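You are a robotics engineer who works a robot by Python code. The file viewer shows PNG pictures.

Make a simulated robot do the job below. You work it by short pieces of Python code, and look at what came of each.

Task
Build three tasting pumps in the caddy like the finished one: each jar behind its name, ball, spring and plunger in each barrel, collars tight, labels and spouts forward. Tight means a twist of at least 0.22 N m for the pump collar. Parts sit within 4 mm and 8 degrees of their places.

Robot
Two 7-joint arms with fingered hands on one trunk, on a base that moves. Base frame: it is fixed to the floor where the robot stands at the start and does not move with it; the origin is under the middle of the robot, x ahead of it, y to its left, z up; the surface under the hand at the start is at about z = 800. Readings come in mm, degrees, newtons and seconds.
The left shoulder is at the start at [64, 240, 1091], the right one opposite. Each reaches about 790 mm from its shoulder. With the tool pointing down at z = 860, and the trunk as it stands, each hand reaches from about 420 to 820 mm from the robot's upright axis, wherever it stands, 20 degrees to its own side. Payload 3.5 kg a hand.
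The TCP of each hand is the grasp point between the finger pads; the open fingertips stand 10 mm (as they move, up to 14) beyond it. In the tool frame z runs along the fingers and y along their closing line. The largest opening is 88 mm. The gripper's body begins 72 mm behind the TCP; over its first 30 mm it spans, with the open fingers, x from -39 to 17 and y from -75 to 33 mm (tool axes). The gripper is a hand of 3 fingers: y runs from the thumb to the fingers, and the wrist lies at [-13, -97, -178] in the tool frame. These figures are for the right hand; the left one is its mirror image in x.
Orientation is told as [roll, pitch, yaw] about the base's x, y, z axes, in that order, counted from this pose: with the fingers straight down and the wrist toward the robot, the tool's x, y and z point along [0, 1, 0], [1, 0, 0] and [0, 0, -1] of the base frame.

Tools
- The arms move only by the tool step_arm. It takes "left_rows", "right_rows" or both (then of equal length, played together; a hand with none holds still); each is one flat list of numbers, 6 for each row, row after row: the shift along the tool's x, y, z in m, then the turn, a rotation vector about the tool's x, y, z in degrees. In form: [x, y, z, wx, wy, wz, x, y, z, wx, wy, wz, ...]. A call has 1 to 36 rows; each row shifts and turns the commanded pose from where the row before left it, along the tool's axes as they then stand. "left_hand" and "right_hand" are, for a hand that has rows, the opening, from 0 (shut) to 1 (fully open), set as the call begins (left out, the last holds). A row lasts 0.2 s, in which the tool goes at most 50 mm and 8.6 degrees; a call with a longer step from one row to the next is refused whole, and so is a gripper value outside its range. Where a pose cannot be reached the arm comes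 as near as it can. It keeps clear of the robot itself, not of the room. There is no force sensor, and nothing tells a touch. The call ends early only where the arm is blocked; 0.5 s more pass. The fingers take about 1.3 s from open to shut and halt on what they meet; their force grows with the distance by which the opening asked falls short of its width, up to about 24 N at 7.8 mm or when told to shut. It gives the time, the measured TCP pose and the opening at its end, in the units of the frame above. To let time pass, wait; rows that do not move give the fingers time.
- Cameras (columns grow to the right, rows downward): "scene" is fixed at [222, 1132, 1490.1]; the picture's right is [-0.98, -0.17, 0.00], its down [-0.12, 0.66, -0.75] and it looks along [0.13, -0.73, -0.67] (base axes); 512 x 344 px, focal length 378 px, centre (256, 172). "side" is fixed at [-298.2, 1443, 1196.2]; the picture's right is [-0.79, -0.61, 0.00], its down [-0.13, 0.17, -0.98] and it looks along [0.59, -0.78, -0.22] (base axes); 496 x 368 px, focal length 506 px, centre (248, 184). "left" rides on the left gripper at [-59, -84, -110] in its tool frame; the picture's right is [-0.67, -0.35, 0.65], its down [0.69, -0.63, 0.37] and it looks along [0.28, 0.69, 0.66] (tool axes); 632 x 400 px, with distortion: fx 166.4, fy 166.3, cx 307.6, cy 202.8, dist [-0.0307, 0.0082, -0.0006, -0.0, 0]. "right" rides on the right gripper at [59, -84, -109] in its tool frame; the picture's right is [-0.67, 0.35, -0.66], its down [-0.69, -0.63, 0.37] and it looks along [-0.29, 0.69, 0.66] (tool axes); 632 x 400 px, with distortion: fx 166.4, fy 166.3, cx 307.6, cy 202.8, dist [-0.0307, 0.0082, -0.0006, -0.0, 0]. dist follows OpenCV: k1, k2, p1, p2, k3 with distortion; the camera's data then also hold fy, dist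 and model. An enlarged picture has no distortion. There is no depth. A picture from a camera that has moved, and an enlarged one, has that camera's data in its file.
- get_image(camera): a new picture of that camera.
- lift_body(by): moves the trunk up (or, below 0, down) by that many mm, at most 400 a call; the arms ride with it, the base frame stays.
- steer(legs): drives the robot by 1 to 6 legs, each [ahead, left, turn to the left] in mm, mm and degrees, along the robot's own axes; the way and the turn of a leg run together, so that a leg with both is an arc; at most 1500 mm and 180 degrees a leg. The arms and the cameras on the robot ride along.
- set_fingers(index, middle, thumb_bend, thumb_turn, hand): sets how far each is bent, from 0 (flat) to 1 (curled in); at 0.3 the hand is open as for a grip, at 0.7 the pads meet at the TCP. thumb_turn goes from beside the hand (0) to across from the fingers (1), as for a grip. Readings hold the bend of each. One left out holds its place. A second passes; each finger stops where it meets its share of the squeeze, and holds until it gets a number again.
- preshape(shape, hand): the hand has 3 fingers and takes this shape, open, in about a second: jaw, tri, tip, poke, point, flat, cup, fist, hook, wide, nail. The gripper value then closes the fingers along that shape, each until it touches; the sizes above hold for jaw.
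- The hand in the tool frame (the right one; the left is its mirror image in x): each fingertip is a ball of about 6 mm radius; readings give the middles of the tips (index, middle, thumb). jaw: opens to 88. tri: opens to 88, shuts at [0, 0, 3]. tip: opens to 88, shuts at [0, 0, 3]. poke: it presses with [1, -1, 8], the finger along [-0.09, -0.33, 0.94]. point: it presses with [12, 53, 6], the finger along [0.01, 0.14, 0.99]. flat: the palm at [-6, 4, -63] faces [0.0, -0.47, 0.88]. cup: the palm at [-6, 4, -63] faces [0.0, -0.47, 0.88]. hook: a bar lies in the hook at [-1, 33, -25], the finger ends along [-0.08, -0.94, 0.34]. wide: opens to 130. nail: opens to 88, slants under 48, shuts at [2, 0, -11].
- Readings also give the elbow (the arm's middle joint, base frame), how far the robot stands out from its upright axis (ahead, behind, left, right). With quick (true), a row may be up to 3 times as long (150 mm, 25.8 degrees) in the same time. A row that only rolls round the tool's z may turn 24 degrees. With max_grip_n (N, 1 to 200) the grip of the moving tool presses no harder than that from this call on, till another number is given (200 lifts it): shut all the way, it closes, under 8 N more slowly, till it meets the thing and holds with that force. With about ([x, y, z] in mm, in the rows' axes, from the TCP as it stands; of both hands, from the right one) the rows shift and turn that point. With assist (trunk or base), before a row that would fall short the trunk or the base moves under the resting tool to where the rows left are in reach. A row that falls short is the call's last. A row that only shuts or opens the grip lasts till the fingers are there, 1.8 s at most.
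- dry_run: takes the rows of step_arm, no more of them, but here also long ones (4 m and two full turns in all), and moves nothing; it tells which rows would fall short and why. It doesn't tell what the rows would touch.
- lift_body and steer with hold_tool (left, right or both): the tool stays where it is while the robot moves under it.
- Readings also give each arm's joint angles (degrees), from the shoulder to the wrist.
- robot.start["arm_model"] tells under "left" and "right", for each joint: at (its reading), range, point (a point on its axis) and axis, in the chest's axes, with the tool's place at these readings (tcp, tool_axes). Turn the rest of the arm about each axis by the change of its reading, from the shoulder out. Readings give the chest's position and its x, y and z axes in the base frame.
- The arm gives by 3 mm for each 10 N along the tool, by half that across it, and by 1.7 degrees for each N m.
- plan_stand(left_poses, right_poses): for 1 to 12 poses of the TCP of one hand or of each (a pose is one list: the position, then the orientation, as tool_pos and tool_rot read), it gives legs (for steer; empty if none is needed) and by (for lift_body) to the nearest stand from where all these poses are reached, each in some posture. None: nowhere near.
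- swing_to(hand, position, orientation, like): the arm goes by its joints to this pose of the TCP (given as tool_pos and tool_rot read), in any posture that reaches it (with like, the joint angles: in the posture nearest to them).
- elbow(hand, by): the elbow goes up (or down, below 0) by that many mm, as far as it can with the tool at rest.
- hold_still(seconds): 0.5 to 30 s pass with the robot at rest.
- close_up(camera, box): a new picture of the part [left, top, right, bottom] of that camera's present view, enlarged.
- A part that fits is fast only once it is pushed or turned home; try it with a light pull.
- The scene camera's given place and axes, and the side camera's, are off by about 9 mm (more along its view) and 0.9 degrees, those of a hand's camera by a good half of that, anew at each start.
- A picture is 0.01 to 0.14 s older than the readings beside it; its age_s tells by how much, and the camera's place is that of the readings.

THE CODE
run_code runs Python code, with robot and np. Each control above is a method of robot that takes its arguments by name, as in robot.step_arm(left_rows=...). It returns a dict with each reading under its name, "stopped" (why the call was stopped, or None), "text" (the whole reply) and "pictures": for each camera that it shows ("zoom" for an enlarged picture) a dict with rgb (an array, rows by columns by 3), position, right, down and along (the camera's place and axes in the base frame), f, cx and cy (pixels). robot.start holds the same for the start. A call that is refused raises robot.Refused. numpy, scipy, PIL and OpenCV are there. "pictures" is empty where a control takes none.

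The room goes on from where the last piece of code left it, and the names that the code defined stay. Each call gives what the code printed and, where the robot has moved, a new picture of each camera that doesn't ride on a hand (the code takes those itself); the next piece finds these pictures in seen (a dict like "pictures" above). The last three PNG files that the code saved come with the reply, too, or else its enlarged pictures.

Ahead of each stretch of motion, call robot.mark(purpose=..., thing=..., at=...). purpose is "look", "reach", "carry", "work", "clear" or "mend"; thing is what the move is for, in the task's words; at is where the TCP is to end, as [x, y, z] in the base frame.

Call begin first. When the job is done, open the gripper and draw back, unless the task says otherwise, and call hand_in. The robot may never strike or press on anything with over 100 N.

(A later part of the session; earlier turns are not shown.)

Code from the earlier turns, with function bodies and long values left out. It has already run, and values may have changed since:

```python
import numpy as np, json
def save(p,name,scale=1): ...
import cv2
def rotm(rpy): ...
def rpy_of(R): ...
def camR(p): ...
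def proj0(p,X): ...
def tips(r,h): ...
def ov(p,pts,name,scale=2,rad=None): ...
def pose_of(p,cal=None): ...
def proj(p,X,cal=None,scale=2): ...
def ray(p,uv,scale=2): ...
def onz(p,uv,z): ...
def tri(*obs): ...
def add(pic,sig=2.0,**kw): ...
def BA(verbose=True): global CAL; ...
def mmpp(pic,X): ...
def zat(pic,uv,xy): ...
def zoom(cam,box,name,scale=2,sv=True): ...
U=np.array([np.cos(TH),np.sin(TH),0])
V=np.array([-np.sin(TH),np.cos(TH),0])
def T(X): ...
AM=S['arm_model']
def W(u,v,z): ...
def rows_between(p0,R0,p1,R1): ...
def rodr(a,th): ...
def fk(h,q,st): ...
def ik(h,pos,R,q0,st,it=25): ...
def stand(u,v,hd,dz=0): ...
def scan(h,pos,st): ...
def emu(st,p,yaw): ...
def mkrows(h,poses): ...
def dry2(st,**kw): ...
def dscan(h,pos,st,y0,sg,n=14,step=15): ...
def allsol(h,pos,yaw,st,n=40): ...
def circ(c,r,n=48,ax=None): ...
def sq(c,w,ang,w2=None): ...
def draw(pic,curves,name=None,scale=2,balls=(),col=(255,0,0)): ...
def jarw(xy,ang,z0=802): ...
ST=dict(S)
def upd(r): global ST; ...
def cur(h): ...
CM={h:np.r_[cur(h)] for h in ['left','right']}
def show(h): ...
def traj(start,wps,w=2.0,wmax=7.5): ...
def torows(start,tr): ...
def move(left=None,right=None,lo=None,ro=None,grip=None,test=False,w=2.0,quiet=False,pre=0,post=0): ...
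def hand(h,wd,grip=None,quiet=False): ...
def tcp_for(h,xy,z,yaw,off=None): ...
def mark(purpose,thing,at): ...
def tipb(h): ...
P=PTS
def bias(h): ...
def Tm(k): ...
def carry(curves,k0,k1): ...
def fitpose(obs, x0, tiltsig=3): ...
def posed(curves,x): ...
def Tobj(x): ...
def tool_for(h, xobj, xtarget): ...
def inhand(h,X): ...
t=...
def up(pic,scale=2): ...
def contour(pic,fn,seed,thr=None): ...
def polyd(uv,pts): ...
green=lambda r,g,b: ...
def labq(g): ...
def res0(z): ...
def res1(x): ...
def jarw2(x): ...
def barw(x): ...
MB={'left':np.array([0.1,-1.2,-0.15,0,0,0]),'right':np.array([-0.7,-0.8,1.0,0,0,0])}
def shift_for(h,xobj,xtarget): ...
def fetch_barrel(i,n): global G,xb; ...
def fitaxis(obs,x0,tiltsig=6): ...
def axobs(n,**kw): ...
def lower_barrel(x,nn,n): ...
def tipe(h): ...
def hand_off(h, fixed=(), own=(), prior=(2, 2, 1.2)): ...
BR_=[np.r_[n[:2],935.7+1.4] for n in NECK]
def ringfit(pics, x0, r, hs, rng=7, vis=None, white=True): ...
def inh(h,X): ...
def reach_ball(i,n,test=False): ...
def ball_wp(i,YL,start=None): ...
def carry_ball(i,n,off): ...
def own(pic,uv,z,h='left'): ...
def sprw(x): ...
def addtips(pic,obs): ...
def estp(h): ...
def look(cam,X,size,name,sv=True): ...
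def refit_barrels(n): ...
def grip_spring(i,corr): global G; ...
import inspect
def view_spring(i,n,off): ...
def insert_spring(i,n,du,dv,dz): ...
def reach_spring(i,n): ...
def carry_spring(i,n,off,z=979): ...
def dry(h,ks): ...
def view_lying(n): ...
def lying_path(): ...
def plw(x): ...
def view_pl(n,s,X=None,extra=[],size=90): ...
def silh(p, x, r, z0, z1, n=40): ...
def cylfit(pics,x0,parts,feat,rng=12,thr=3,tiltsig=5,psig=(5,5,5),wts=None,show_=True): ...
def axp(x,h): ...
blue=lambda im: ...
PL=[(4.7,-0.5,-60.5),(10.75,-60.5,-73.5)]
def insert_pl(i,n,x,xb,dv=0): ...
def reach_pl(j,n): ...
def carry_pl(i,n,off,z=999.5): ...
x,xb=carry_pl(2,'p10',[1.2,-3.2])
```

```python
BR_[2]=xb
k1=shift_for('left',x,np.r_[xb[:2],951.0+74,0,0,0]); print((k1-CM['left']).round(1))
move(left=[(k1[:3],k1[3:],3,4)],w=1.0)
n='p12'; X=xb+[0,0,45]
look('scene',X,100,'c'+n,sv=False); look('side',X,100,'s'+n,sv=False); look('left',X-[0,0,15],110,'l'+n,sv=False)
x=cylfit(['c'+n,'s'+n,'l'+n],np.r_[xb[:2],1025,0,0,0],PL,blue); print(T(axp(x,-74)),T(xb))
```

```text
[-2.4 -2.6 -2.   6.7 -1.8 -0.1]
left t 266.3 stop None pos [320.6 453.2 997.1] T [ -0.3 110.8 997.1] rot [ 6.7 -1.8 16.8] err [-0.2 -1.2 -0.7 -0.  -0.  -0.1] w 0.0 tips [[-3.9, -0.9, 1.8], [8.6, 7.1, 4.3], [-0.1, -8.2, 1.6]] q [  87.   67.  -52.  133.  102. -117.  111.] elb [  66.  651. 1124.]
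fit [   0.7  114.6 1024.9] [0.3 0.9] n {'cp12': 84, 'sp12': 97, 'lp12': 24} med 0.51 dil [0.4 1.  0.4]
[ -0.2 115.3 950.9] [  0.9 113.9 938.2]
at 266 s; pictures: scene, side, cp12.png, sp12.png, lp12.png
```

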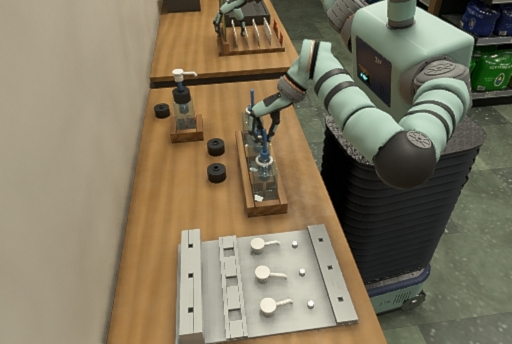

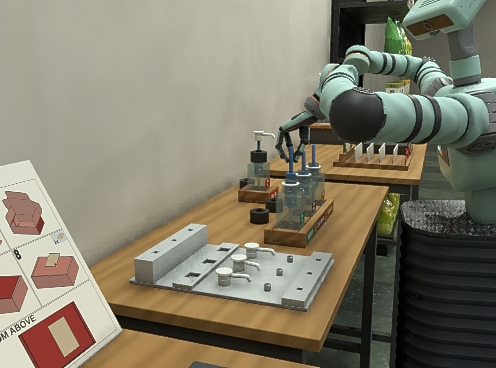

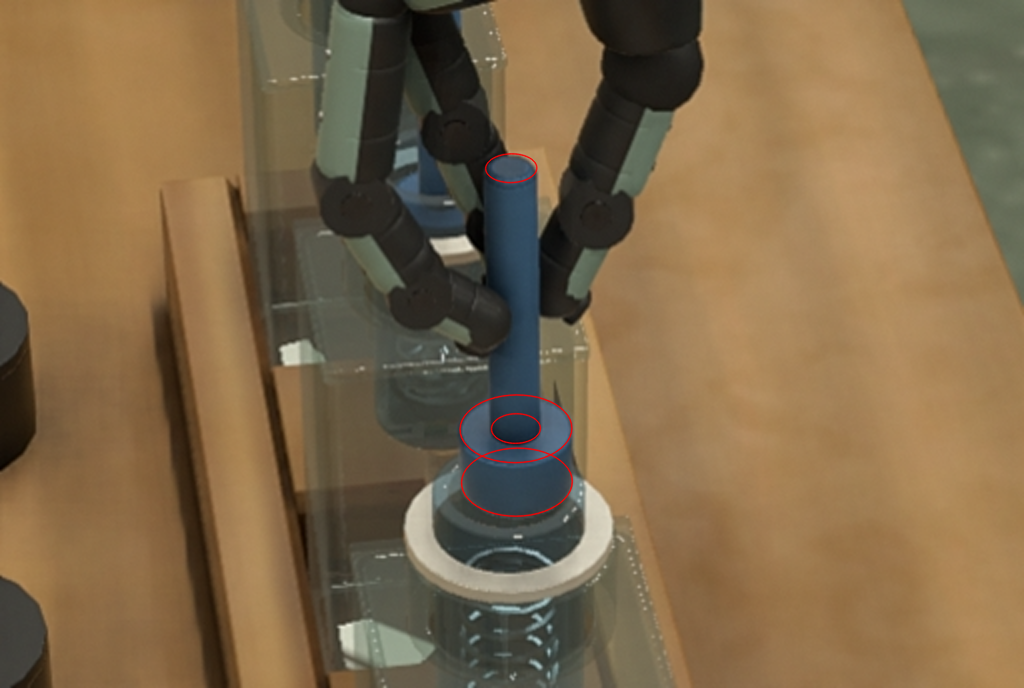

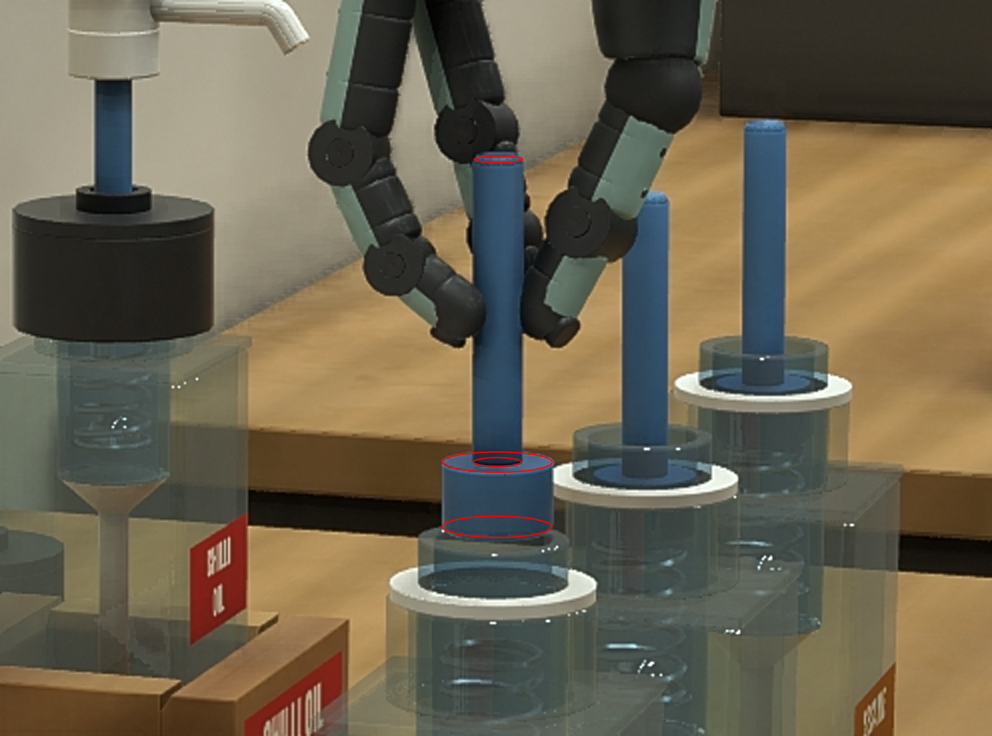

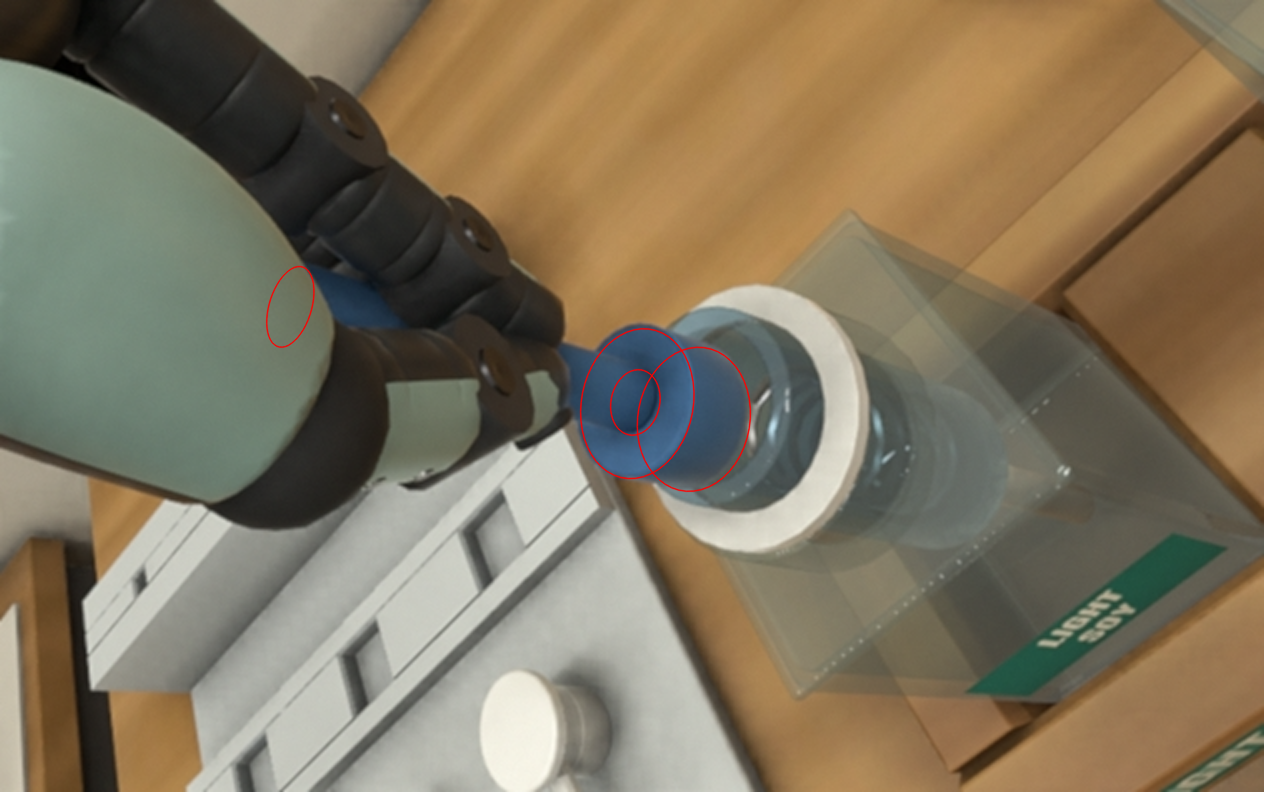

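```python
p=CM['left'][:3]+1.1*U-1.2*V; a=CM['left'][3:].copy()
move(left=[(p,a,2),(p-[0,0,7],a,3.5),(p-[0,0,24],a,6)],w=1.2)
n='p13'; X=xb+[0,0,25]
look('scene',X,100,'c'+n); look('side',X,100,'s'+n); look('left',X,110,'l'+n)
```

```text
left t 268.0 stop None pos [322.6 452.3 972.9] T [  1.4 109.4 972.9] rot [ 6.7 -1.8 16.8] err [ 0.4 -1.3 -0.9 -0.  -0.  -0.1] w 0.0 tips [[-3.9, -0.9, 1.8], [8.6, 7.1, 4.3], [-0.1, -8.2, 1.6]] q [  84.   66.  -54.  134.   97. -116.  112.] elb [  68.  651. 1111.]
at 268 s; pictures: scene, side, cp13.png, sp13.png, lp13.png
```

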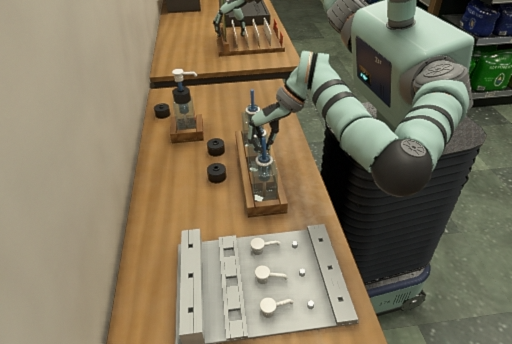

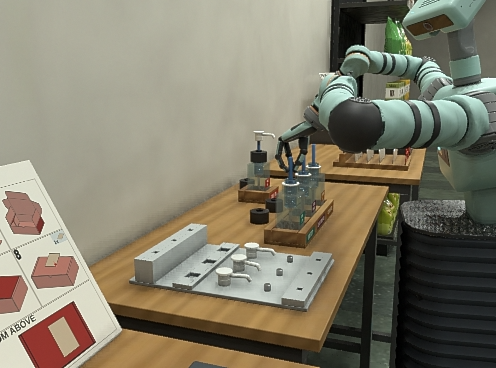

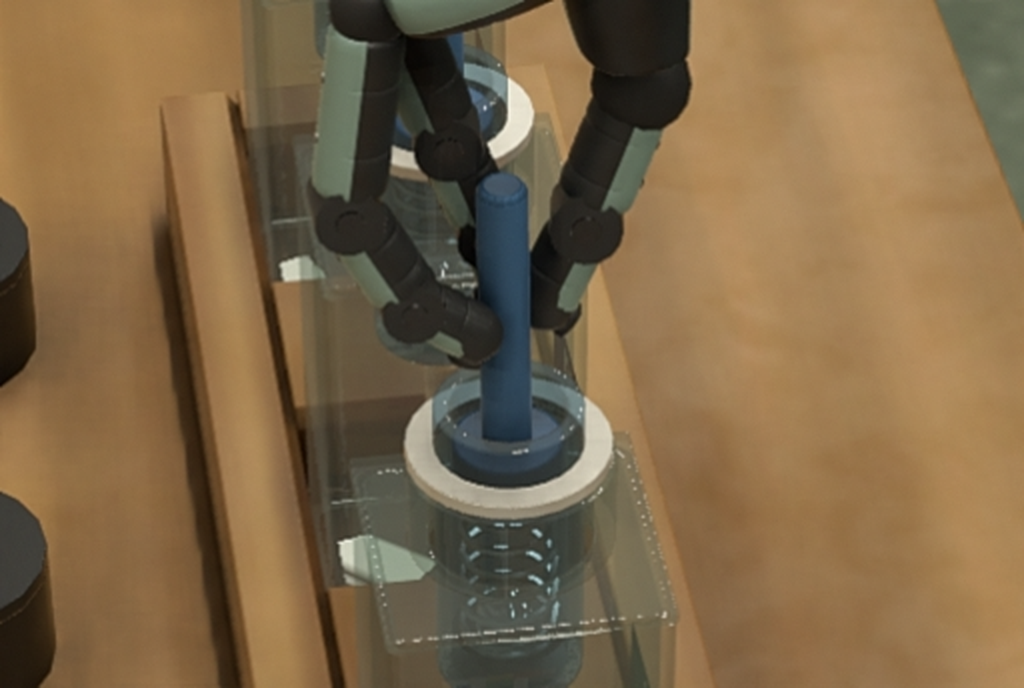

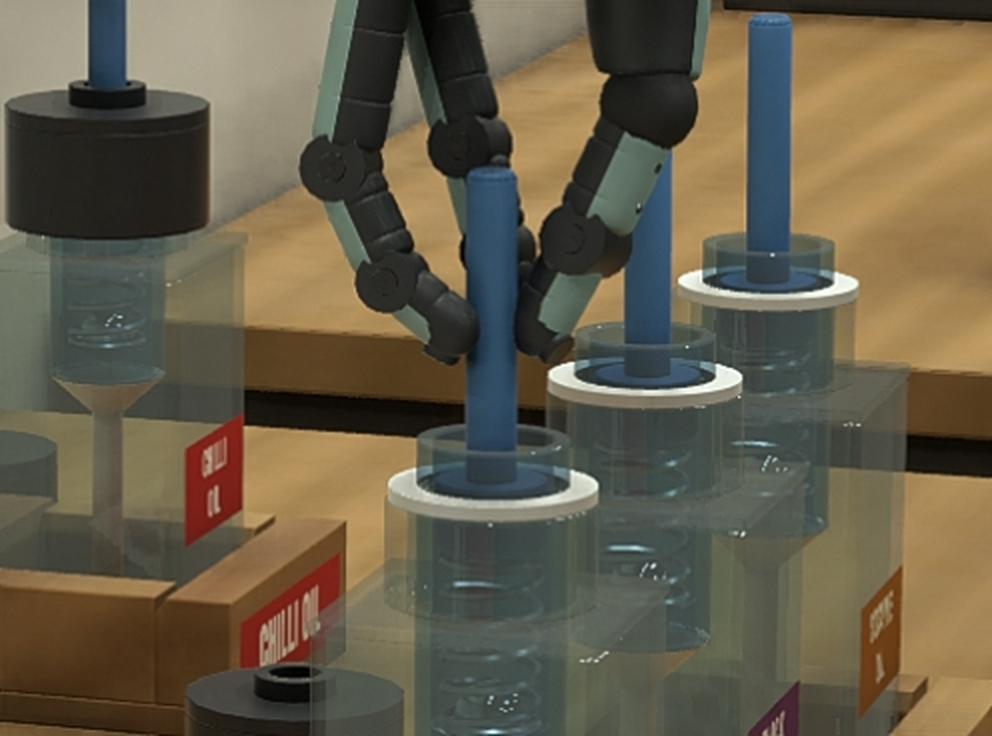

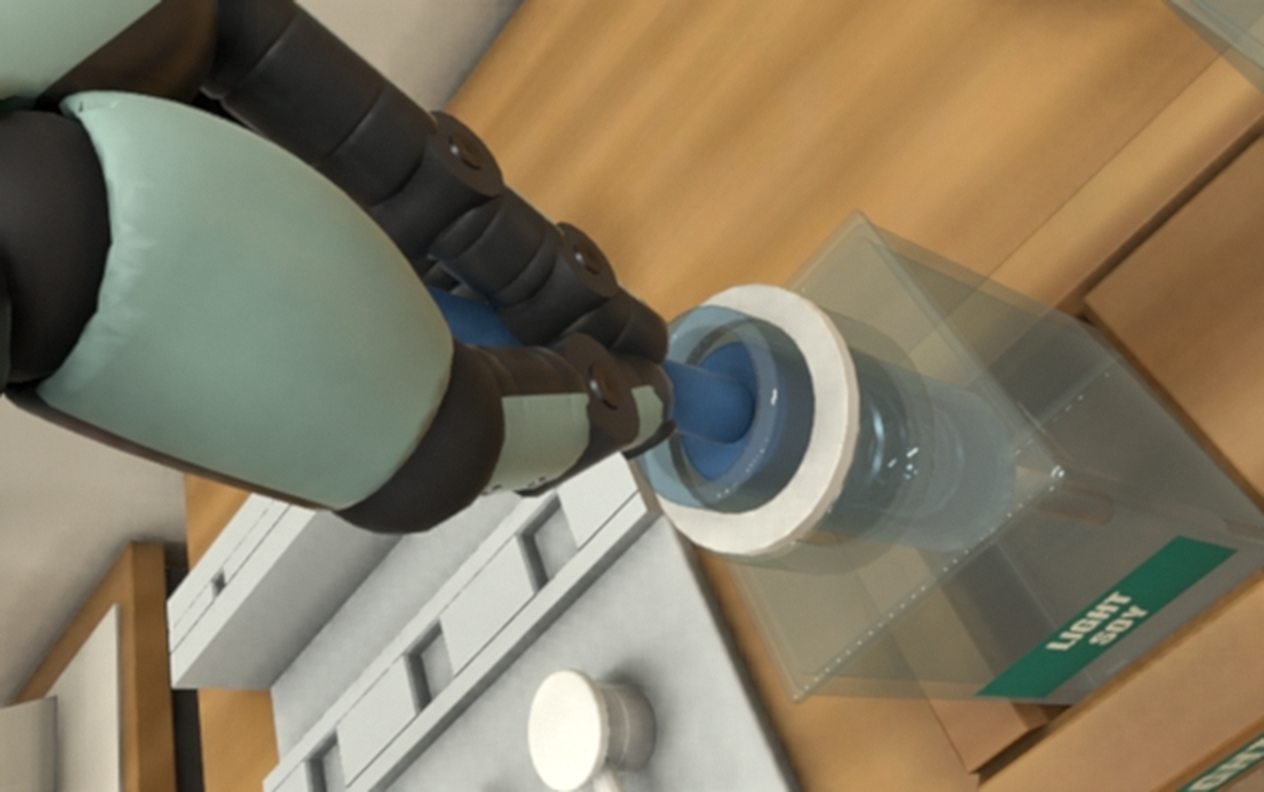

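```python
mark('clear','plunger',CM['left'][:3]+[0,0,48]); hand('left',40)
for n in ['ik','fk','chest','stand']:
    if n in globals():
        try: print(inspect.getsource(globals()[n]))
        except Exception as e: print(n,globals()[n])
for h in('left','right'):
    print(h,{k:np.round(v,1).tolist() for k,v in AM[h].items()})
print(ST['chest position'],ST['chest axes'],ST['right_joint angles'],ST['right_elbow'])
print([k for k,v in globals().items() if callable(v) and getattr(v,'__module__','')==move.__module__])
```

```text
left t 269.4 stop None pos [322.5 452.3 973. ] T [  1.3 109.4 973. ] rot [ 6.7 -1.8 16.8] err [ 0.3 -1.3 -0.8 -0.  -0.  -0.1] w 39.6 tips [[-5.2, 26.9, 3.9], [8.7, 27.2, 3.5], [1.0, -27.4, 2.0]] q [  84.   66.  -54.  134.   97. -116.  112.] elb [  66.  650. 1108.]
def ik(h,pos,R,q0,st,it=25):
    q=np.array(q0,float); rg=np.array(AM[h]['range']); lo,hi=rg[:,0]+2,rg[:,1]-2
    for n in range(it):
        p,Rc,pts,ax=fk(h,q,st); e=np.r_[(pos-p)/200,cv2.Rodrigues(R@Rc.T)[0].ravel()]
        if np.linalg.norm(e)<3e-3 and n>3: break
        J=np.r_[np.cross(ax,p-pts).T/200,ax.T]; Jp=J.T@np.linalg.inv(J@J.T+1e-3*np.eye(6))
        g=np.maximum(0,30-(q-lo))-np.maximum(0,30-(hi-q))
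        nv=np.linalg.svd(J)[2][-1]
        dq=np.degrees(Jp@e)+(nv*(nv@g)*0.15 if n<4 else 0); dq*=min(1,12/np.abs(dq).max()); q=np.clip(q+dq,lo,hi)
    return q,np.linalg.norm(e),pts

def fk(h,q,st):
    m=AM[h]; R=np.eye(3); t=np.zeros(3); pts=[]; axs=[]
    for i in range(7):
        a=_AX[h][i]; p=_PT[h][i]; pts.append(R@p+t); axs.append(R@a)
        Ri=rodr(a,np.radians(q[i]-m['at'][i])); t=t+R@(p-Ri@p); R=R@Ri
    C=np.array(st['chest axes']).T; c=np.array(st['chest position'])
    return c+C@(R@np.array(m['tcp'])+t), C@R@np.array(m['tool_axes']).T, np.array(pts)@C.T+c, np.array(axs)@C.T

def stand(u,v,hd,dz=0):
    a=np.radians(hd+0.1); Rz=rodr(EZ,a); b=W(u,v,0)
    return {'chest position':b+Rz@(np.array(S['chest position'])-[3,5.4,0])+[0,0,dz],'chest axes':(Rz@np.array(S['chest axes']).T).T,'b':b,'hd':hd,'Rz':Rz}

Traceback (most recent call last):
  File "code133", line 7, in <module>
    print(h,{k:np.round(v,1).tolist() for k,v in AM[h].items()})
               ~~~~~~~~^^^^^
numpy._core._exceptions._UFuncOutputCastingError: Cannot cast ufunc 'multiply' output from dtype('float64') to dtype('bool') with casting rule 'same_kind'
at 269 s; pictures: scene, side
```

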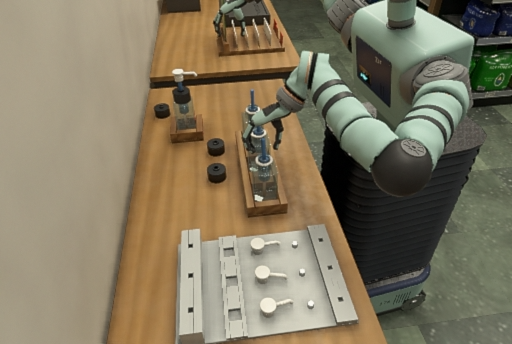

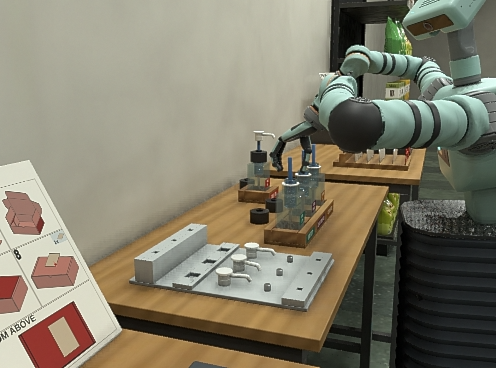

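```python
for h in('left','right'):
    p,R,pts,axs=fk(h,ST[h+'_joint angles'],ST)
    print(h,'tcp',T(p),'\n',np.array([T(x) for x in pts]),'\n in tool',((pts[4:]-p)@R).round(1).tolist(),'elbow',T(np.array(ST[h+'_elbow'])))
    print(np.array(AM[h]['range']).round().tolist())
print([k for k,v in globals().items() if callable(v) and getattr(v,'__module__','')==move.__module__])
p,R,pts,axs=fk('left',ST['left_joint angles'],ST)
X=W(-30,150,1060)
look('side',X,420,'sa',sv=False); look('scene',X,420,'ca',sv=False)
for n in('sa','ca'): draw(n,[np.r_[pts,[p]]],balls=[(x,45) for x in pts[2:]])
look('scene',W(150,-150,880),420,'cA')
```

```text
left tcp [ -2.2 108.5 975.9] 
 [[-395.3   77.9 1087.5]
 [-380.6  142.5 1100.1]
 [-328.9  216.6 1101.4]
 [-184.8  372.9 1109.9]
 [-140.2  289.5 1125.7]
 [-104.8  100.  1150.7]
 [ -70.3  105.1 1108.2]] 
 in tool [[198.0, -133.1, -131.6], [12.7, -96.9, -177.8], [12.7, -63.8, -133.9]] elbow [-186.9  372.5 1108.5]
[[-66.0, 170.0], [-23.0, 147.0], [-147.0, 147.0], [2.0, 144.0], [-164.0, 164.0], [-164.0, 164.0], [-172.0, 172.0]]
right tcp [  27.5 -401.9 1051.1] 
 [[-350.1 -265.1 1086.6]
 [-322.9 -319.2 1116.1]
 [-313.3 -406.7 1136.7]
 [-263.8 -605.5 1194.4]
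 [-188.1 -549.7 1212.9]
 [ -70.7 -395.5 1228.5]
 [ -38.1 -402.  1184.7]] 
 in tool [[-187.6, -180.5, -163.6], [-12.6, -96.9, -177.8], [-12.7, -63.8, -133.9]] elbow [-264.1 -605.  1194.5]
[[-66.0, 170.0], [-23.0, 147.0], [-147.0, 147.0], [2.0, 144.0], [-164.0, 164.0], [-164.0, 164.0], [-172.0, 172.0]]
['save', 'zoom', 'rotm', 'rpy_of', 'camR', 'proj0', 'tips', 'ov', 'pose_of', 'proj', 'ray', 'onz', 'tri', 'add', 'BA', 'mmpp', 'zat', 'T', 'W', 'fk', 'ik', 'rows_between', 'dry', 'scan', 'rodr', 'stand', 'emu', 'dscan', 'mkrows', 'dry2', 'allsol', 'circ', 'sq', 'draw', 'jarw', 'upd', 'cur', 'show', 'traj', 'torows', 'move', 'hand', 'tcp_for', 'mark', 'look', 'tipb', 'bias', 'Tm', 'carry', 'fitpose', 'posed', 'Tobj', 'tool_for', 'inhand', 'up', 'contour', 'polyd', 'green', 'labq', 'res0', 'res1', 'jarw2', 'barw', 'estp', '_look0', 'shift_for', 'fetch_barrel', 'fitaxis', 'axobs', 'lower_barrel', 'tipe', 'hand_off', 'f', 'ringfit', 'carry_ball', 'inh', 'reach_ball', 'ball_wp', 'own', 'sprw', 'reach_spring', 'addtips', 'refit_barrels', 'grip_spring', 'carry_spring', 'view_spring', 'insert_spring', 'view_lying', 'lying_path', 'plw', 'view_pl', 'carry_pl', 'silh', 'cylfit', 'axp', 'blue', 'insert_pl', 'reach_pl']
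at 269 s; pictures: sa.png, ca.png, cA.png
```

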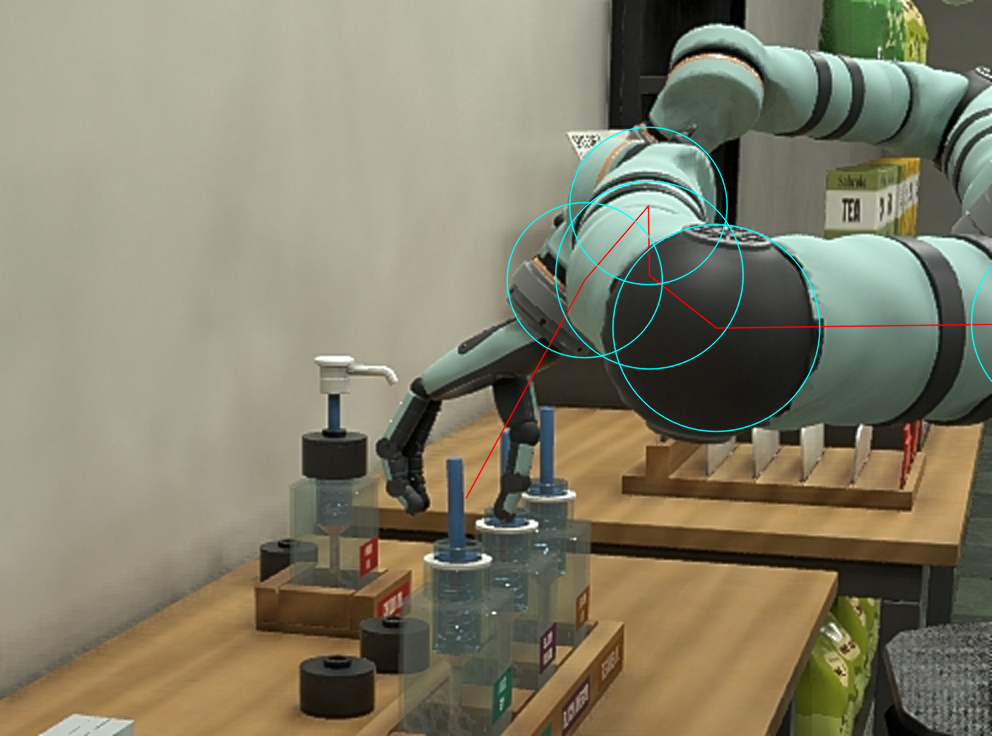

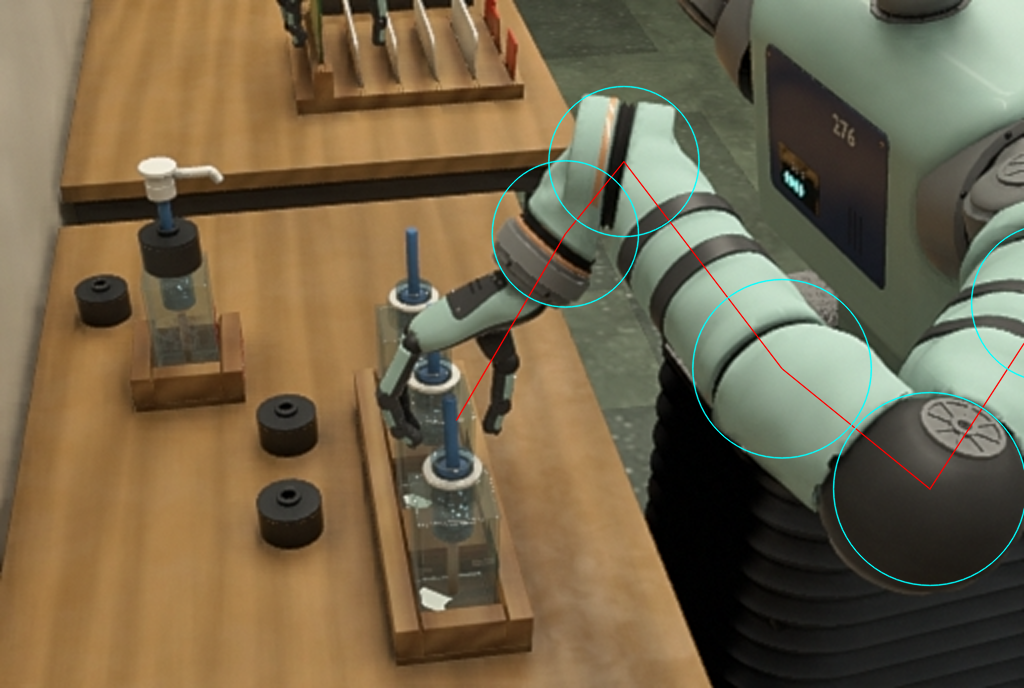

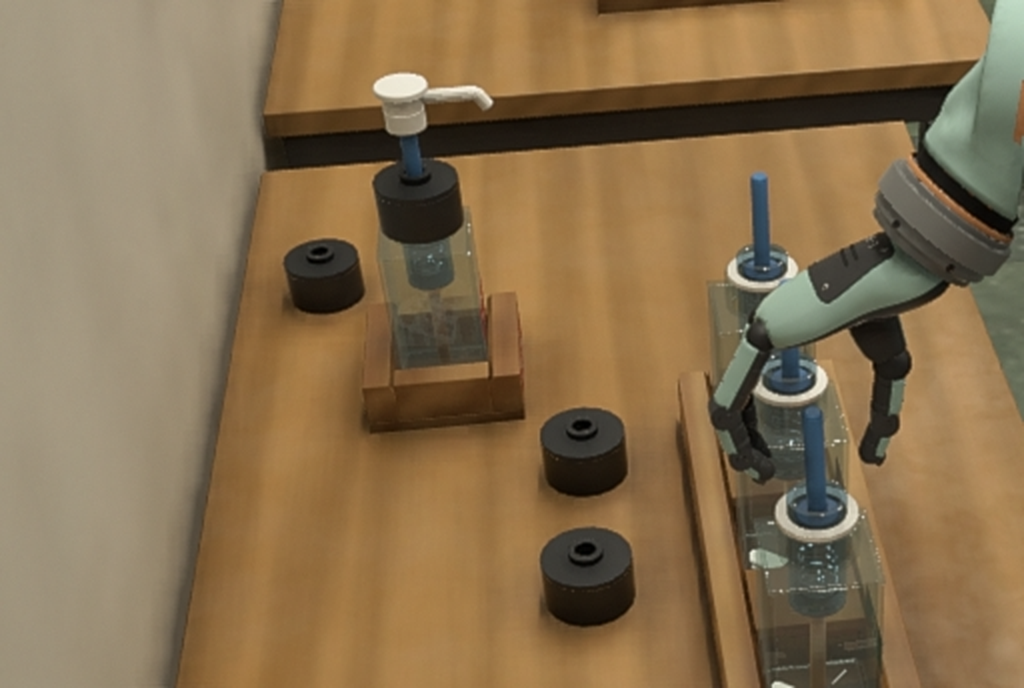

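```python
def obst(collars=(),heads=(),skip=()):
    O=[] # (name, point, radius)
    def col(n,u,v,z0,z1,r,st=6):
        for z in np.arange(z0,z1+.1,st): O.append((n,W(u,v,z),r))
    def box(n,u,v,h,z0,z1):
        for z in np.linspace(z0,z1,5):
            for a in np.linspace(-h,h,5):
                for b in np.linspace(-h,h,5): O.append((n,W(u+a,v+b,z),0))
    def ring(n,u,v,r,zs):
        for z in zs:
            for a in np.linspace(0,2*np.pi,12,endpoint=False): O.append((n,W(u+r*np.cos(a),v+r*np.sin(a),z),0))
    for i,v in enumerate((-114,0,114)):
        box('jar%d'%i,0,v,33,836,916)
        if i in skip: continue
        col('stem%d'%i,0,v,948,996,5); ring('neck%d'%i,0,v,21,(920,939)); ring('neck%d'%i,0,v,15,(948,))
        if i in collars: ring('collar%d'%i,0,v,26,(923,938,953))
        if i in heads:
            ring('head%d'%i,0,v,16,(1000,1015))
            for u in range(-60,-10,8): O.append(('head%d'%i,W(u,v,1005),5))
    u,v=198.6,-229
    box('mjar',u,v,33,836,916); ring('mcol',u,v,26,(923,938,953)); col('mstem',u,v,950,995,5); ring('mhead',u,v,16,(992,1015))
    for du in range(-60,-10,8): O.append(('mspout',W(u+du,v,1005),5))
    return [o[0] for o in O],np.array([o[1] for o in O]),np.array([o[2] for o in O])
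def caps(h,q,st=None,wd=70):
    p,R,pts,_=fk(h,q,st or ST); m=1 if h=='left' else -1
    t=lambda x,y,z:p+R@np.array([m*x,y,z])
    return [('upper',pts[2],pts[3],46),('elbow',pts[3],pts[3],55),('fore1',pts[3],pts[4],45),('fore2',pts[4],pts[5],42),('wrist',pts[5],pts[6],45),('flange',pts[6],t(12,-52,-118),36),
      ('palm',t(10,-45,-105),t(5,20,-68),24),('fing',t(2,30,-62),t(2,wd/2+20,-25),16),('fing',t(2,wd/2+20,-25),t(2,wd/2+6,0),14),('thumb',t(0,-30,-75),t(0,-wd/2-8,0),11),('cam',t(-62,-90,-116),t(-62,-90,-116),24),('brk',t(-59,-84,-110),t(0,-55,-125),12)]
def clear(h,q,OB,st=None,wd=70):
    N,X,r=OB; out=[]
    for n,a,b,rr in caps(h,q,st,wd):
        d=b-a; s=np.clip((X-a)@d/max(d@d,1e-9),0,1); e=np.linalg.norm(X-a-s[:,None]*d,axis=1)-r-rr; k=e.argmin(); out.append((round(float(e[k])),n,N[k]))
    return sorted(out)
def family(h,pos,rpy,q0,steps=40):
    R=rotm(rpy); q,e,pts=ik(h,pos,R,q0,ST,80)
    if e>0.01: return []
    rg=np.array(AM[h]['range']); out=[q]
    for sg in(1,-1):
        qq=q.copy(); nv0=None
        for s in range(steps):
            p,Rc,pts,ax=fk(h,qq,ST); J=np.r_[np.cross(ax,p-pts).T/200,ax.T]; nv=np.linalg.svd(J)[2][-1]
            if nv0 is None: nv*=sg*np.sign(nv[np.abs(nv).argmax()])
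            else: nv*=np.sign(nv@nv0)
            nv0=nv; qq=qq+nv*5
            for it in range(3):
                p,Rc,pts,ax=fk(h,qq,ST); e=np.r_[(pos-p)/200,cv2.Rodrigues(R@Rc.T)[0].ravel()]; J=np.r_[np.cross(ax,p-pts).T/200,ax.T]; qq=qq+np.degrees(np.linalg.pinv(J)@e)
            if (qq<rg[:,0]+2).any() or (qq>rg[:,1]-2).any(): break
            out=out+[qq.copy()] if sg>0 else [qq.copy()]+out
    return out
OB=obst()
def rep(h,k,yaws,OB,z=826):
    for y in yaws:
        F=family(h,np.r_[P[k][:2],z],[0,0,y],ST[h+'_joint angles'])
        if not F: print(h,k,y,'none'); continue
        L=[(fk(h,q,ST)[2][3][2],clear(h,q,OB)[0]) for q in F]; L=L[::max(1,len(L)//7)]
        print(h,k,y,' | '.join('%d:%d %s-%s'%(z_,*c) for z_,c in L))
rep('left','kB',(-55,-70,-85,-100,-115,-130),OB); rep('left','kA',(-55,-70,-85,-100,-115),OB)
rep('right','kA',(60,70,80,90,-50,-70,-90),OB); rep('right','kC',(-20,0,15,25,40,55),OB)
```

```text
left kB -55 1155:5 cam-jar2 | 1118:5 cam-jar2 | 1066:5 cam-jar2 | 1004:5 cam-jar2 | 944:-2 fore2-stem2 | 901:-33 fore2-neck2 | 889:-41 fore2-neck2 | 908:-14 fore2-neck2
left kB -70 1122:8 cam-jar2 | 1083:8 cam-jar2 | 1038:8 cam-jar2 | 991:8 cam-jar2 | 948:-1 fore2-neck2 | 919:-31 fore2-neck2 | 909:-41 fore2-stem2 | 920:-22 fore2-neck2
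left kB -85 1087:26 cam-jar2 | 1041:26 cam-jar2 | 994:13 fore2-stem2 | 956:-12 fore2-neck2 | 936:-40 fore2-stem2 | 939:-27 fore2-neck2 | 961:-1 fore1-neck1
left kB -100 1067:27 fore2-stem2 | 1030:11 fore2-stem2 | 996:-7 fore2-stem2 | 973:-31 fore2-stem2 | 966:-31 fore1-neck2 | 976:-4 fore1-neck2 | 994:-1 fore1-stem1 | 1015:-13 fore1-stem1
left kB -115 1051:-4 fore1-stem2 | 1036:-21 fore1-stem2 | 1024:-39 fore1-stem2 | 1016:-43 fore1-stem2 | 1014:-25 fore1-stem2 | 1016:-9 fore1-stem2 | 1023:4 fore1-stem2 | 1033:4 fore1-stem1
left kB -130 none
left kA -55 1151:9 cam-jar1 | 1124:9 cam-jar1 | 1084:8 fore2-stem2 | 1032:-26 fore2-stem2 | 979:-33 fore2-stem2 | 935:-20 fore2-neck2 | 909:-28 fore2-neck1 | 908:-45 fore2-stem1
left kA -70 1116:5 cam-jar1 | 1087:5 cam-jar1 | 1053:-9 fore2-stem2 | 1016:-37 fore2-stem2 | 980:-32 fore2-stem2 | 951:-22 fore1-neck2 | 933:-18 fore2-neck1 | 928:-36 fore2-neck1 | 937:-39 fore2-stem1
left kA -85 1085:20 fore1-stem2 | 1058:-4 fore1-stem2 | 1029:-27 fore1-stem2 | 1001:-29 fore1-stem2 | 979:-10 fore1-neck2 | 964:-9 fore2-neck1 | 960:-28 fore2-stem1 | 964:-44 fore2-stem1
left kA -100 1058:19 fore1-stem2 | 1040:7 fore1-stem2 | 1025:-1 fore2-stem1 | 1016:-17 fore2-stem1 | 1014:-35 fore2-stem1 | 1019:-42 fore2-stem1 | 1029:-26 fore2-stem1 | 1043:-12 fore2-stem1
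left kA -115 none
right kA 60 988:-18 cam-neck0 | 1036:-18 cam-neck0 | 1083:-18 cam-neck0 | 1128:-18 cam-neck0 | 1168:-18 cam-neck0 | 1201:-18 cam-neck0 | 1222:-18 cam-neck0 | 1234:-18 cam-neck0
right kA 70 1059:-3 cam-neck0 | 1095:-3 cam-neck0 | 1130:-3 cam-neck0 | 1162:-3 cam-neck0 | 1190:-3 cam-neck0 | 1208:-3 cam-neck0 | 1218:-3 cam-neck0 | 1223:-3 cam-neck0
right kA 80 none
right kA 90 none
right kA -50 1078:9 fore2-stem0 | 1096:13 fore2-stem0 | 1115:16 fore2-stem0 | 1134:19 wrist-jar0 | 1152:19 wrist-jar0 | 1170:19 wrist-jar0 | 1185:19 wrist-jar0 | 1198:19 wrist-jar0 | 1208:19 wrist-jar0
right kA -70 1073:24 fore2-stem0 | 1087:27 fore2-stem0 | 1103:31 fore2-stem0 | 1120:34 fore2-stem0 | 1135:35 wrist-jar1 | 1150:35 wrist-jar1 | 1164:35 wrist-jar1 | 1175:35 wrist-jar1 | 1183:35 wrist-jar1
right kA -90 1063:34 fore2-stem0 | 1074:37 fore2-stem0 | 1086:40 fore2-stem0 | 1099:43 fore2-stem0 | 1112:45 palm-jar0 | 1125:45 palm-jar0 | 1137:45 palm-jar0 | 1147:45 palm-jar0 | 1154:45 palm-jar0
right kC -20 1170:7 cam-mcol | 1160:7 cam-mcol | 1148:7 cam-mcol | 1134:7 cam-mcol | 1118:7 cam-mcol | 1101:7 cam-mcol | 1082:7 cam-mcol | 1064:7 cam-mcol | 1044:7 cam-mcol
right kC 0 1176:-5 cam-mcol | 1161:-5 cam-mcol | 1141:-5 cam-mcol | 1119:-5 cam-mcol | 1094:-5 cam-mcol | 1068:-5 cam-mcol | 1041:-5 cam-mcol | 1013:-5 cam-mcol
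right kC 15 1175:12 cam-mcol | 1160:12 cam-mcol | 1142:12 cam-mcol | 1120:12 cam-mcol | 1096:12 cam-mcol | 1070:12 cam-mcol | 1043:12 cam-mcol | 1015:12 cam-mcol | 988:12 cam-mcol
right kC 25 1172:28 cam-mjar | 1164:28 cam-mjar | 1151:28 cam-mjar | 1133:28 cam-mjar | 1112:28 cam-mjar | 1088:28 cam-mjar | 1063:28 cam-mjar | 1037:28 cam-mjar
right kC 40 none
right kC 55 none
at 269 s; pictures: none, as the robot has not moved
```

```python
dark=lambda im:-im.sum(2)/3
KP=[(26,-5,-35),(9.3,0,-5)]  # origin boss top
look('scene',P['kB']-[0,0,17],70,'ckB',sv=False); look('side',P['kB']-[0,0,17],70,'skB',sv=False)
xB=cylfit(['ckB','skB'],np.r_[P['kB'],0,0,0],KP[:1],dark,tiltsig=0.1); print(T(P['kB']))
Xm=W(198.6,-229,955); look('side',Xm,110,'smod',sv=False)
draw('smod',posed([circ([0,0,z],q[0]) for q in KP for z in q[1:]],np.r_[W(198.6,-229,958),0,0,0]))
```

```text
fit [117.2   1.6 836.2] [-0.6 -0.1] n {'ckB': 112, 'skB': 112} med 0.45 dil [1.  1.2]
[117.2   1.1 836.2]
at 269 s; pictures: ckB.png, skB.png, smod.png
```

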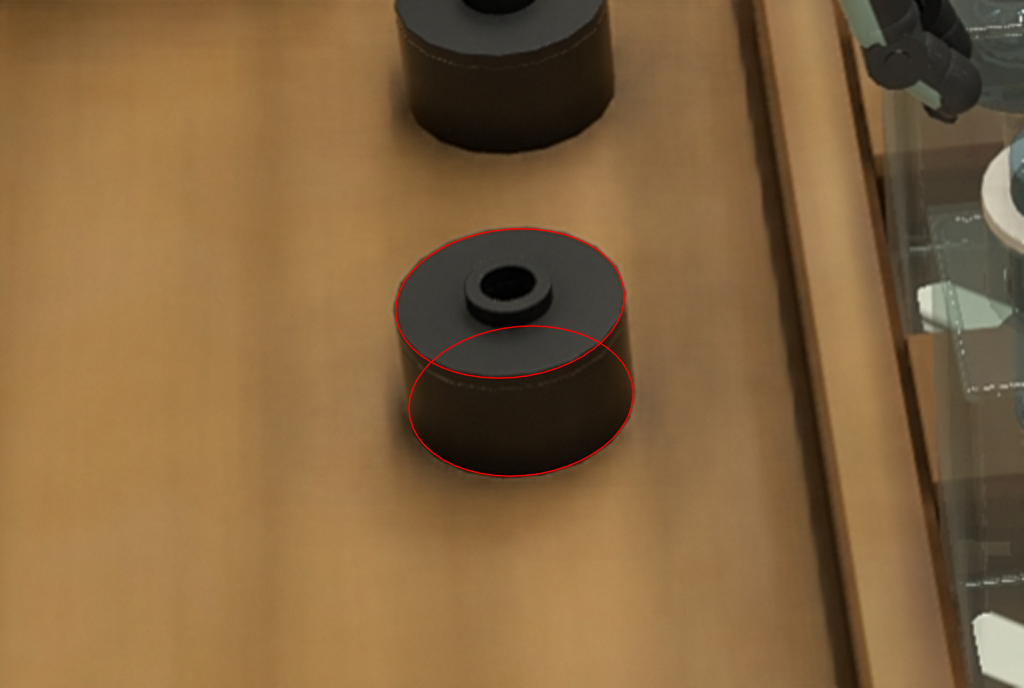

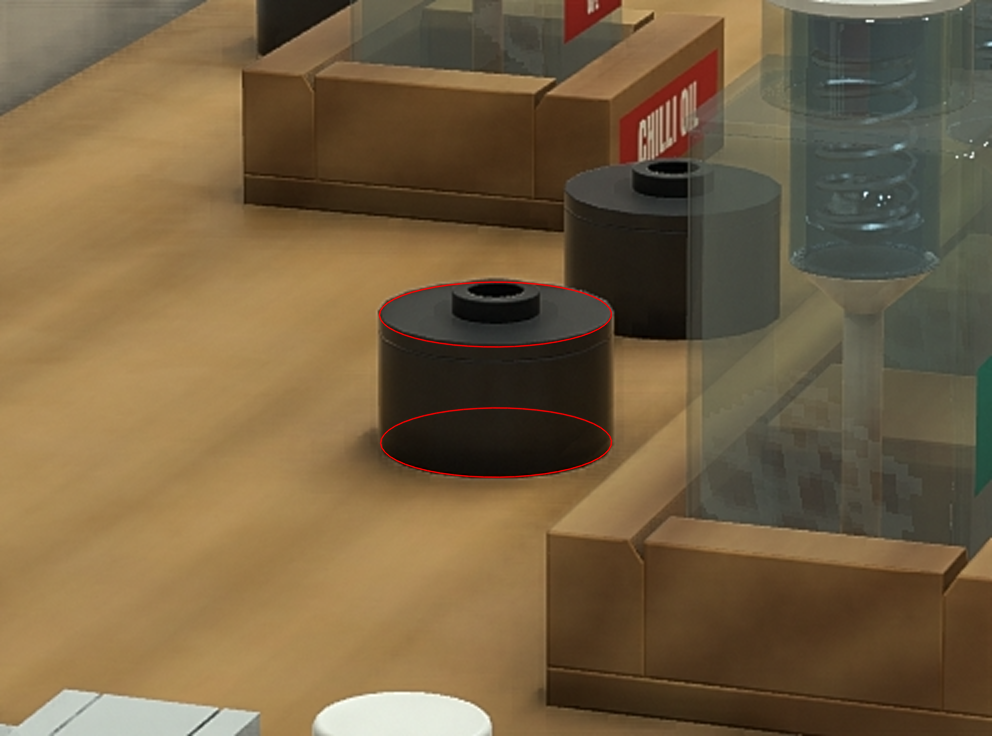

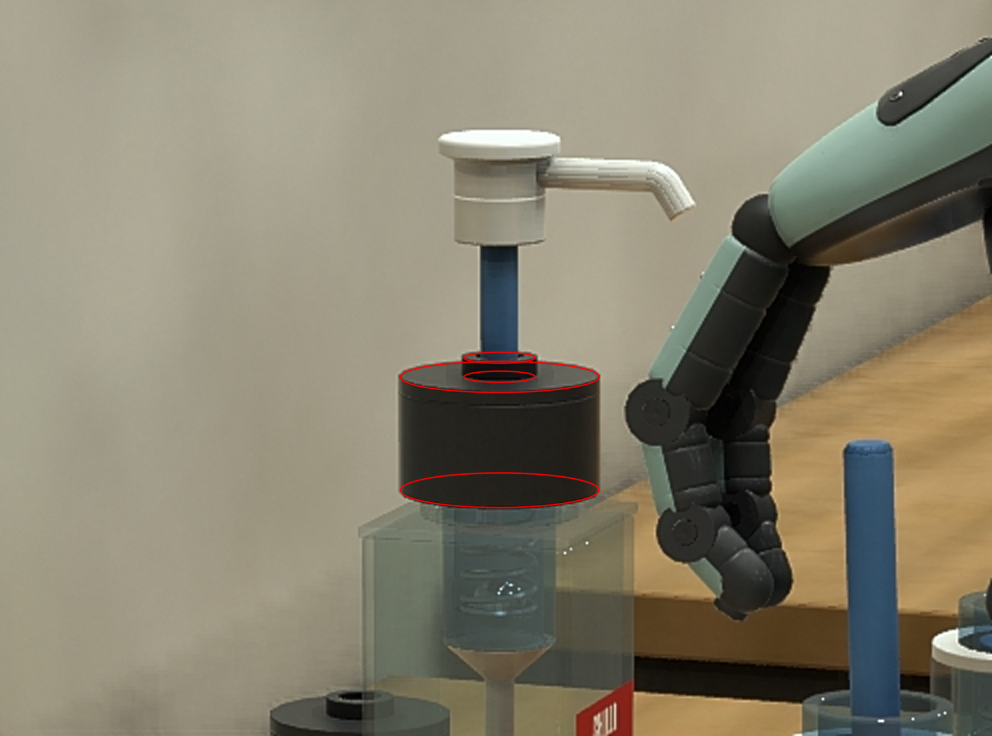

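```python
def pathclear(h,wp,OB,w=2.0,wd=70,q0=None,start=None):
    tr=traj(CM[h] if start is None else start,wp,w); q=np.array(ST[h+'_joint angles'] if q0 is None else q0,float); out=[]
    for k in tr:
        q,e,pts=ik(h,k[:3],rotm(k[3:]),q,ST,30); out.append((clear(h,q,OB,wd=wd)[0],int(pts[3][2]),round(e,2)))
    m=min(range(len(out)),key=lambda i:out[i][0][0]); print(len(tr),'rows; least',out[m],'row',m,'; end',out[-1]); return q,out
YB=-85
gB=np.r_[P['kB'][:2],825.7]-MB['left'][:3]
p=CM['left'][:3].copy()
wp=[(p+[0,0,42],[2,0,10],16),(W(70,60,1022),-25,30),(gB+[0,0,135],-70,30),(gB+[0,0,62],YB,26)]
q,out=pathclear('left',wp,obst(skip=(2,))); print([o[0][0] for o in out])
mark('reach','pump collar',gB)
move(left=wp,lo=68)
print(clear('left',ST['left_joint angles'],OB)[:3])
q,out=pathclear('left',[(gB,YB,15)],OB)
```

```text
19 rows; least ((50, 'fing', 'jar2'), 1107, np.float64(0.0)) row 0 ; end ((59, 'fore1', 'jar2'), 1001, np.float64(0.0))
[50, 61, 75, 85, 90, 86, 85, 84, 83, 82, 79, 76, 76, 79, 79, 73, 67, 62, 59]
left t 274.2 stop None pos [465.2 381.9 886.7] T [117.4   0.7 886.7] rot [ -0.3   0.  -85.2] err [ 1.  -1.1 -1.3 -0.3  0.  -0.2] w 67.5 tips [[-5.4, 39.5, 4.2], [8.7, 39.8, 3.2], [-0.2, -41.1, 2.5]] q [  77.   25.  -35.   62.  126. -113.  -28.] elb [ 191.  525. 1003.]
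[(17, 'fore2', 'stem2'), (25, 'fore1', 'stem2'), (47, 'cam', 'stem2')]
7 rows; least ((5, 'fore2', 'stem2'), 971, np.float64(0.0)) row 5 ; end ((5, 'fore2', 'stem2'), 969, np.float64(0.0))
at 274 s; pictures: scene, side
```

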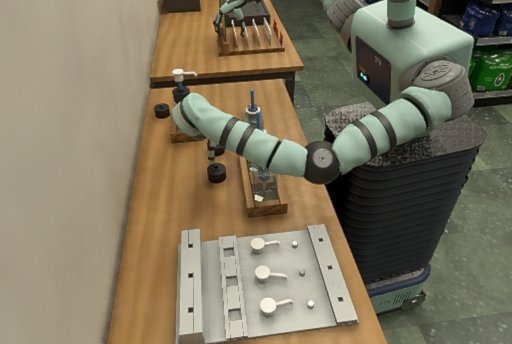

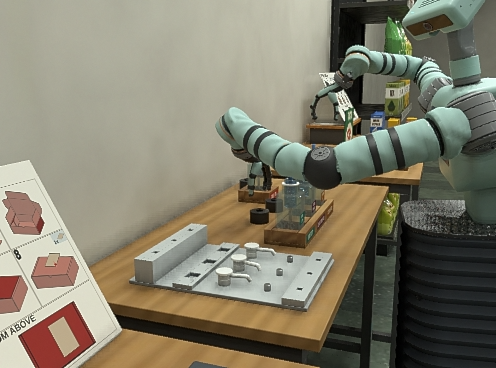

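```python
F=family('left',CM['left'][:3],[0,0,YB],ST['left_joint angles'])
for q in F[::3]:
    e=fk('left',q,ST)[2][3]
    if e[2]>1000:
        print(T(e),q.round(),clear('left',q,OB)[0],end=' -> '); pathclear('left',[(gB,YB,15)],OB,q0=q)
```

```text
[ -92.4  239.7 1121.3] [101.  38. -90.  63. 161. -77. -56.] (47, 'cam', 'stem2') -> 7 rows; least ((25, 'cam', 'jar2'), 1038, np.float64(0.0)) row 6 ; end ((25, 'cam', 'jar2'), 1038, np.float64(0.0))
[ -93.6  244.3 1100.3] [ 96.  38. -80.  63. 153. -81. -50.] (47, 'cam', 'stem2') -> 7 rows; least ((25, 'cam', 'jar2'), 1031, np.float64(0.0)) row 6 ; end ((25, 'cam', 'jar2'), 1031, np.float64(0.0))
[ -95.   245.5 1078.3] [ 91.  37. -71.  63. 146. -87. -45.] (47, 'cam', 'stem2') -> 7 rows; least ((23, 'fore2', 'stem2'), 1023, np.float64(0.0)) row 6 ; end ((23, 'fore2', 'stem2'), 1023, np.float64(0.0))
[ -96.7  242.9 1056. ] [ 87.  35. -61.  63. 140. -93. -40.] (47, 'cam', 'stem2') -> 7 rows; least ((21, 'fore2', 'stem2'), 1014, np.float64(0.0)) row 6 ; end ((21, 'fore2', 'stem2'), 1014, np.float64(0.0))
[ -98.7  236.3 1034. ] [  83.   32.  -51.   63.  134. -100.  -35.] (39, 'fore2', 'stem2') -> 7 rows; least ((17, 'fore2', 'stem2'), 1000, np.float64(0.0)) row 6 ; end ((17, 'fore2', 'stem2'), 1000, np.float64(0.0))
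[-100.9  225.8 1013.1] [  79.   28.  -41.   63.  129. -108.  -31.] (27, 'fore2', 'stem2') -> 7 rows; least ((11, 'fore2', 'stem2'), 983, np.float64(0.0)) row 5 ; end ((11, 'fore2', 'stem2'), 982, np.float64(0.0))
at 274 s; pictures: none, as the robot has not moved
```

```python
r=upd(robot.elbow(hand='left',by=85)); show('left'); print(r['text'].split('\n')[0])
print(clear('left',ST['left_joint angles'],OB)[:3])
move(left=[(gB+[0,0,22],YB,16)])
print(clear('left',ST['left_joint angles'],OB)[:3])
q,out=pathclear('left',[(gB,YB,8)],OB)
def kw(x): return posed([circ([0,0,z],q[0]) for q in KP for z in q[1:]],x)
def view_k(h,n,X,x,size=100,extra=[]):
    c=h[0]
    look('scene',X,size,'c'+n,sv=False); look('side',X,size,'s'+n,sv=False); look(h,X,size+30,c+n,sv=False)
    for c_ in 'cs'+c: draw(c_+n,kw(x)+extra,balls=tipe(h))
view_k('left','k1',P['kB']-[0,0,5],np.r_[P['kB'],0,0,0]); print(inh('left',P['kB']))
```

```text
left t 275.3 stop None pos [465.5 381.8 886.9] T [117.7   0.5 886.9] rot [ -0.2   0.1 -85.1] err [ 1.3 -1.2 -1.1 -0.2  0.1 -0.1] w 67.5 tips [[-5.4, 39.5, 4.2], [8.7, 39.8, 3.2], [-0.2, -41.1, 2.5]] q [ 94.  37. -74.  64. 148. -85. -46.] elb [ 191.  555. 1087.]
clock: 275.3
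[(47, 'cam', 'stem2'), (60, 'fing', 'jar1'), (61, 'brk', 'stem2')]
left t 276.6 stop None pos [465.3 382.1 847. ] T [117.6   0.8 847. ] rot [ -0.3   0.  -85.1] err [ 1.1 -0.9 -1.  -0.3  0.  -0.1] w 67.5 tips [[-5.4, 39.5, 4.2], [8.7, 39.8, 3.2], [-0.2, -41.1, 2.5]] q [ 88.  35. -70.  62. 143. -84. -48.] elb [ 188.  556. 1055.]
[(37, 'cam', 'neck2'), (37, 'fore2', 'stem2'), (49, 'brk', 'jar2')]
5 rows; least ((25, 'cam', 'jar2'), 1028, np.float64(0.0)) row 4 ; end ((25, 'cam', 'jar2'), 1028, np.float64(0.0))
[-0.52827899  0.29510173 11.14561014]
at 277 s; pictures: scene, side, ck1.png, sk1.png, lk1.png
```

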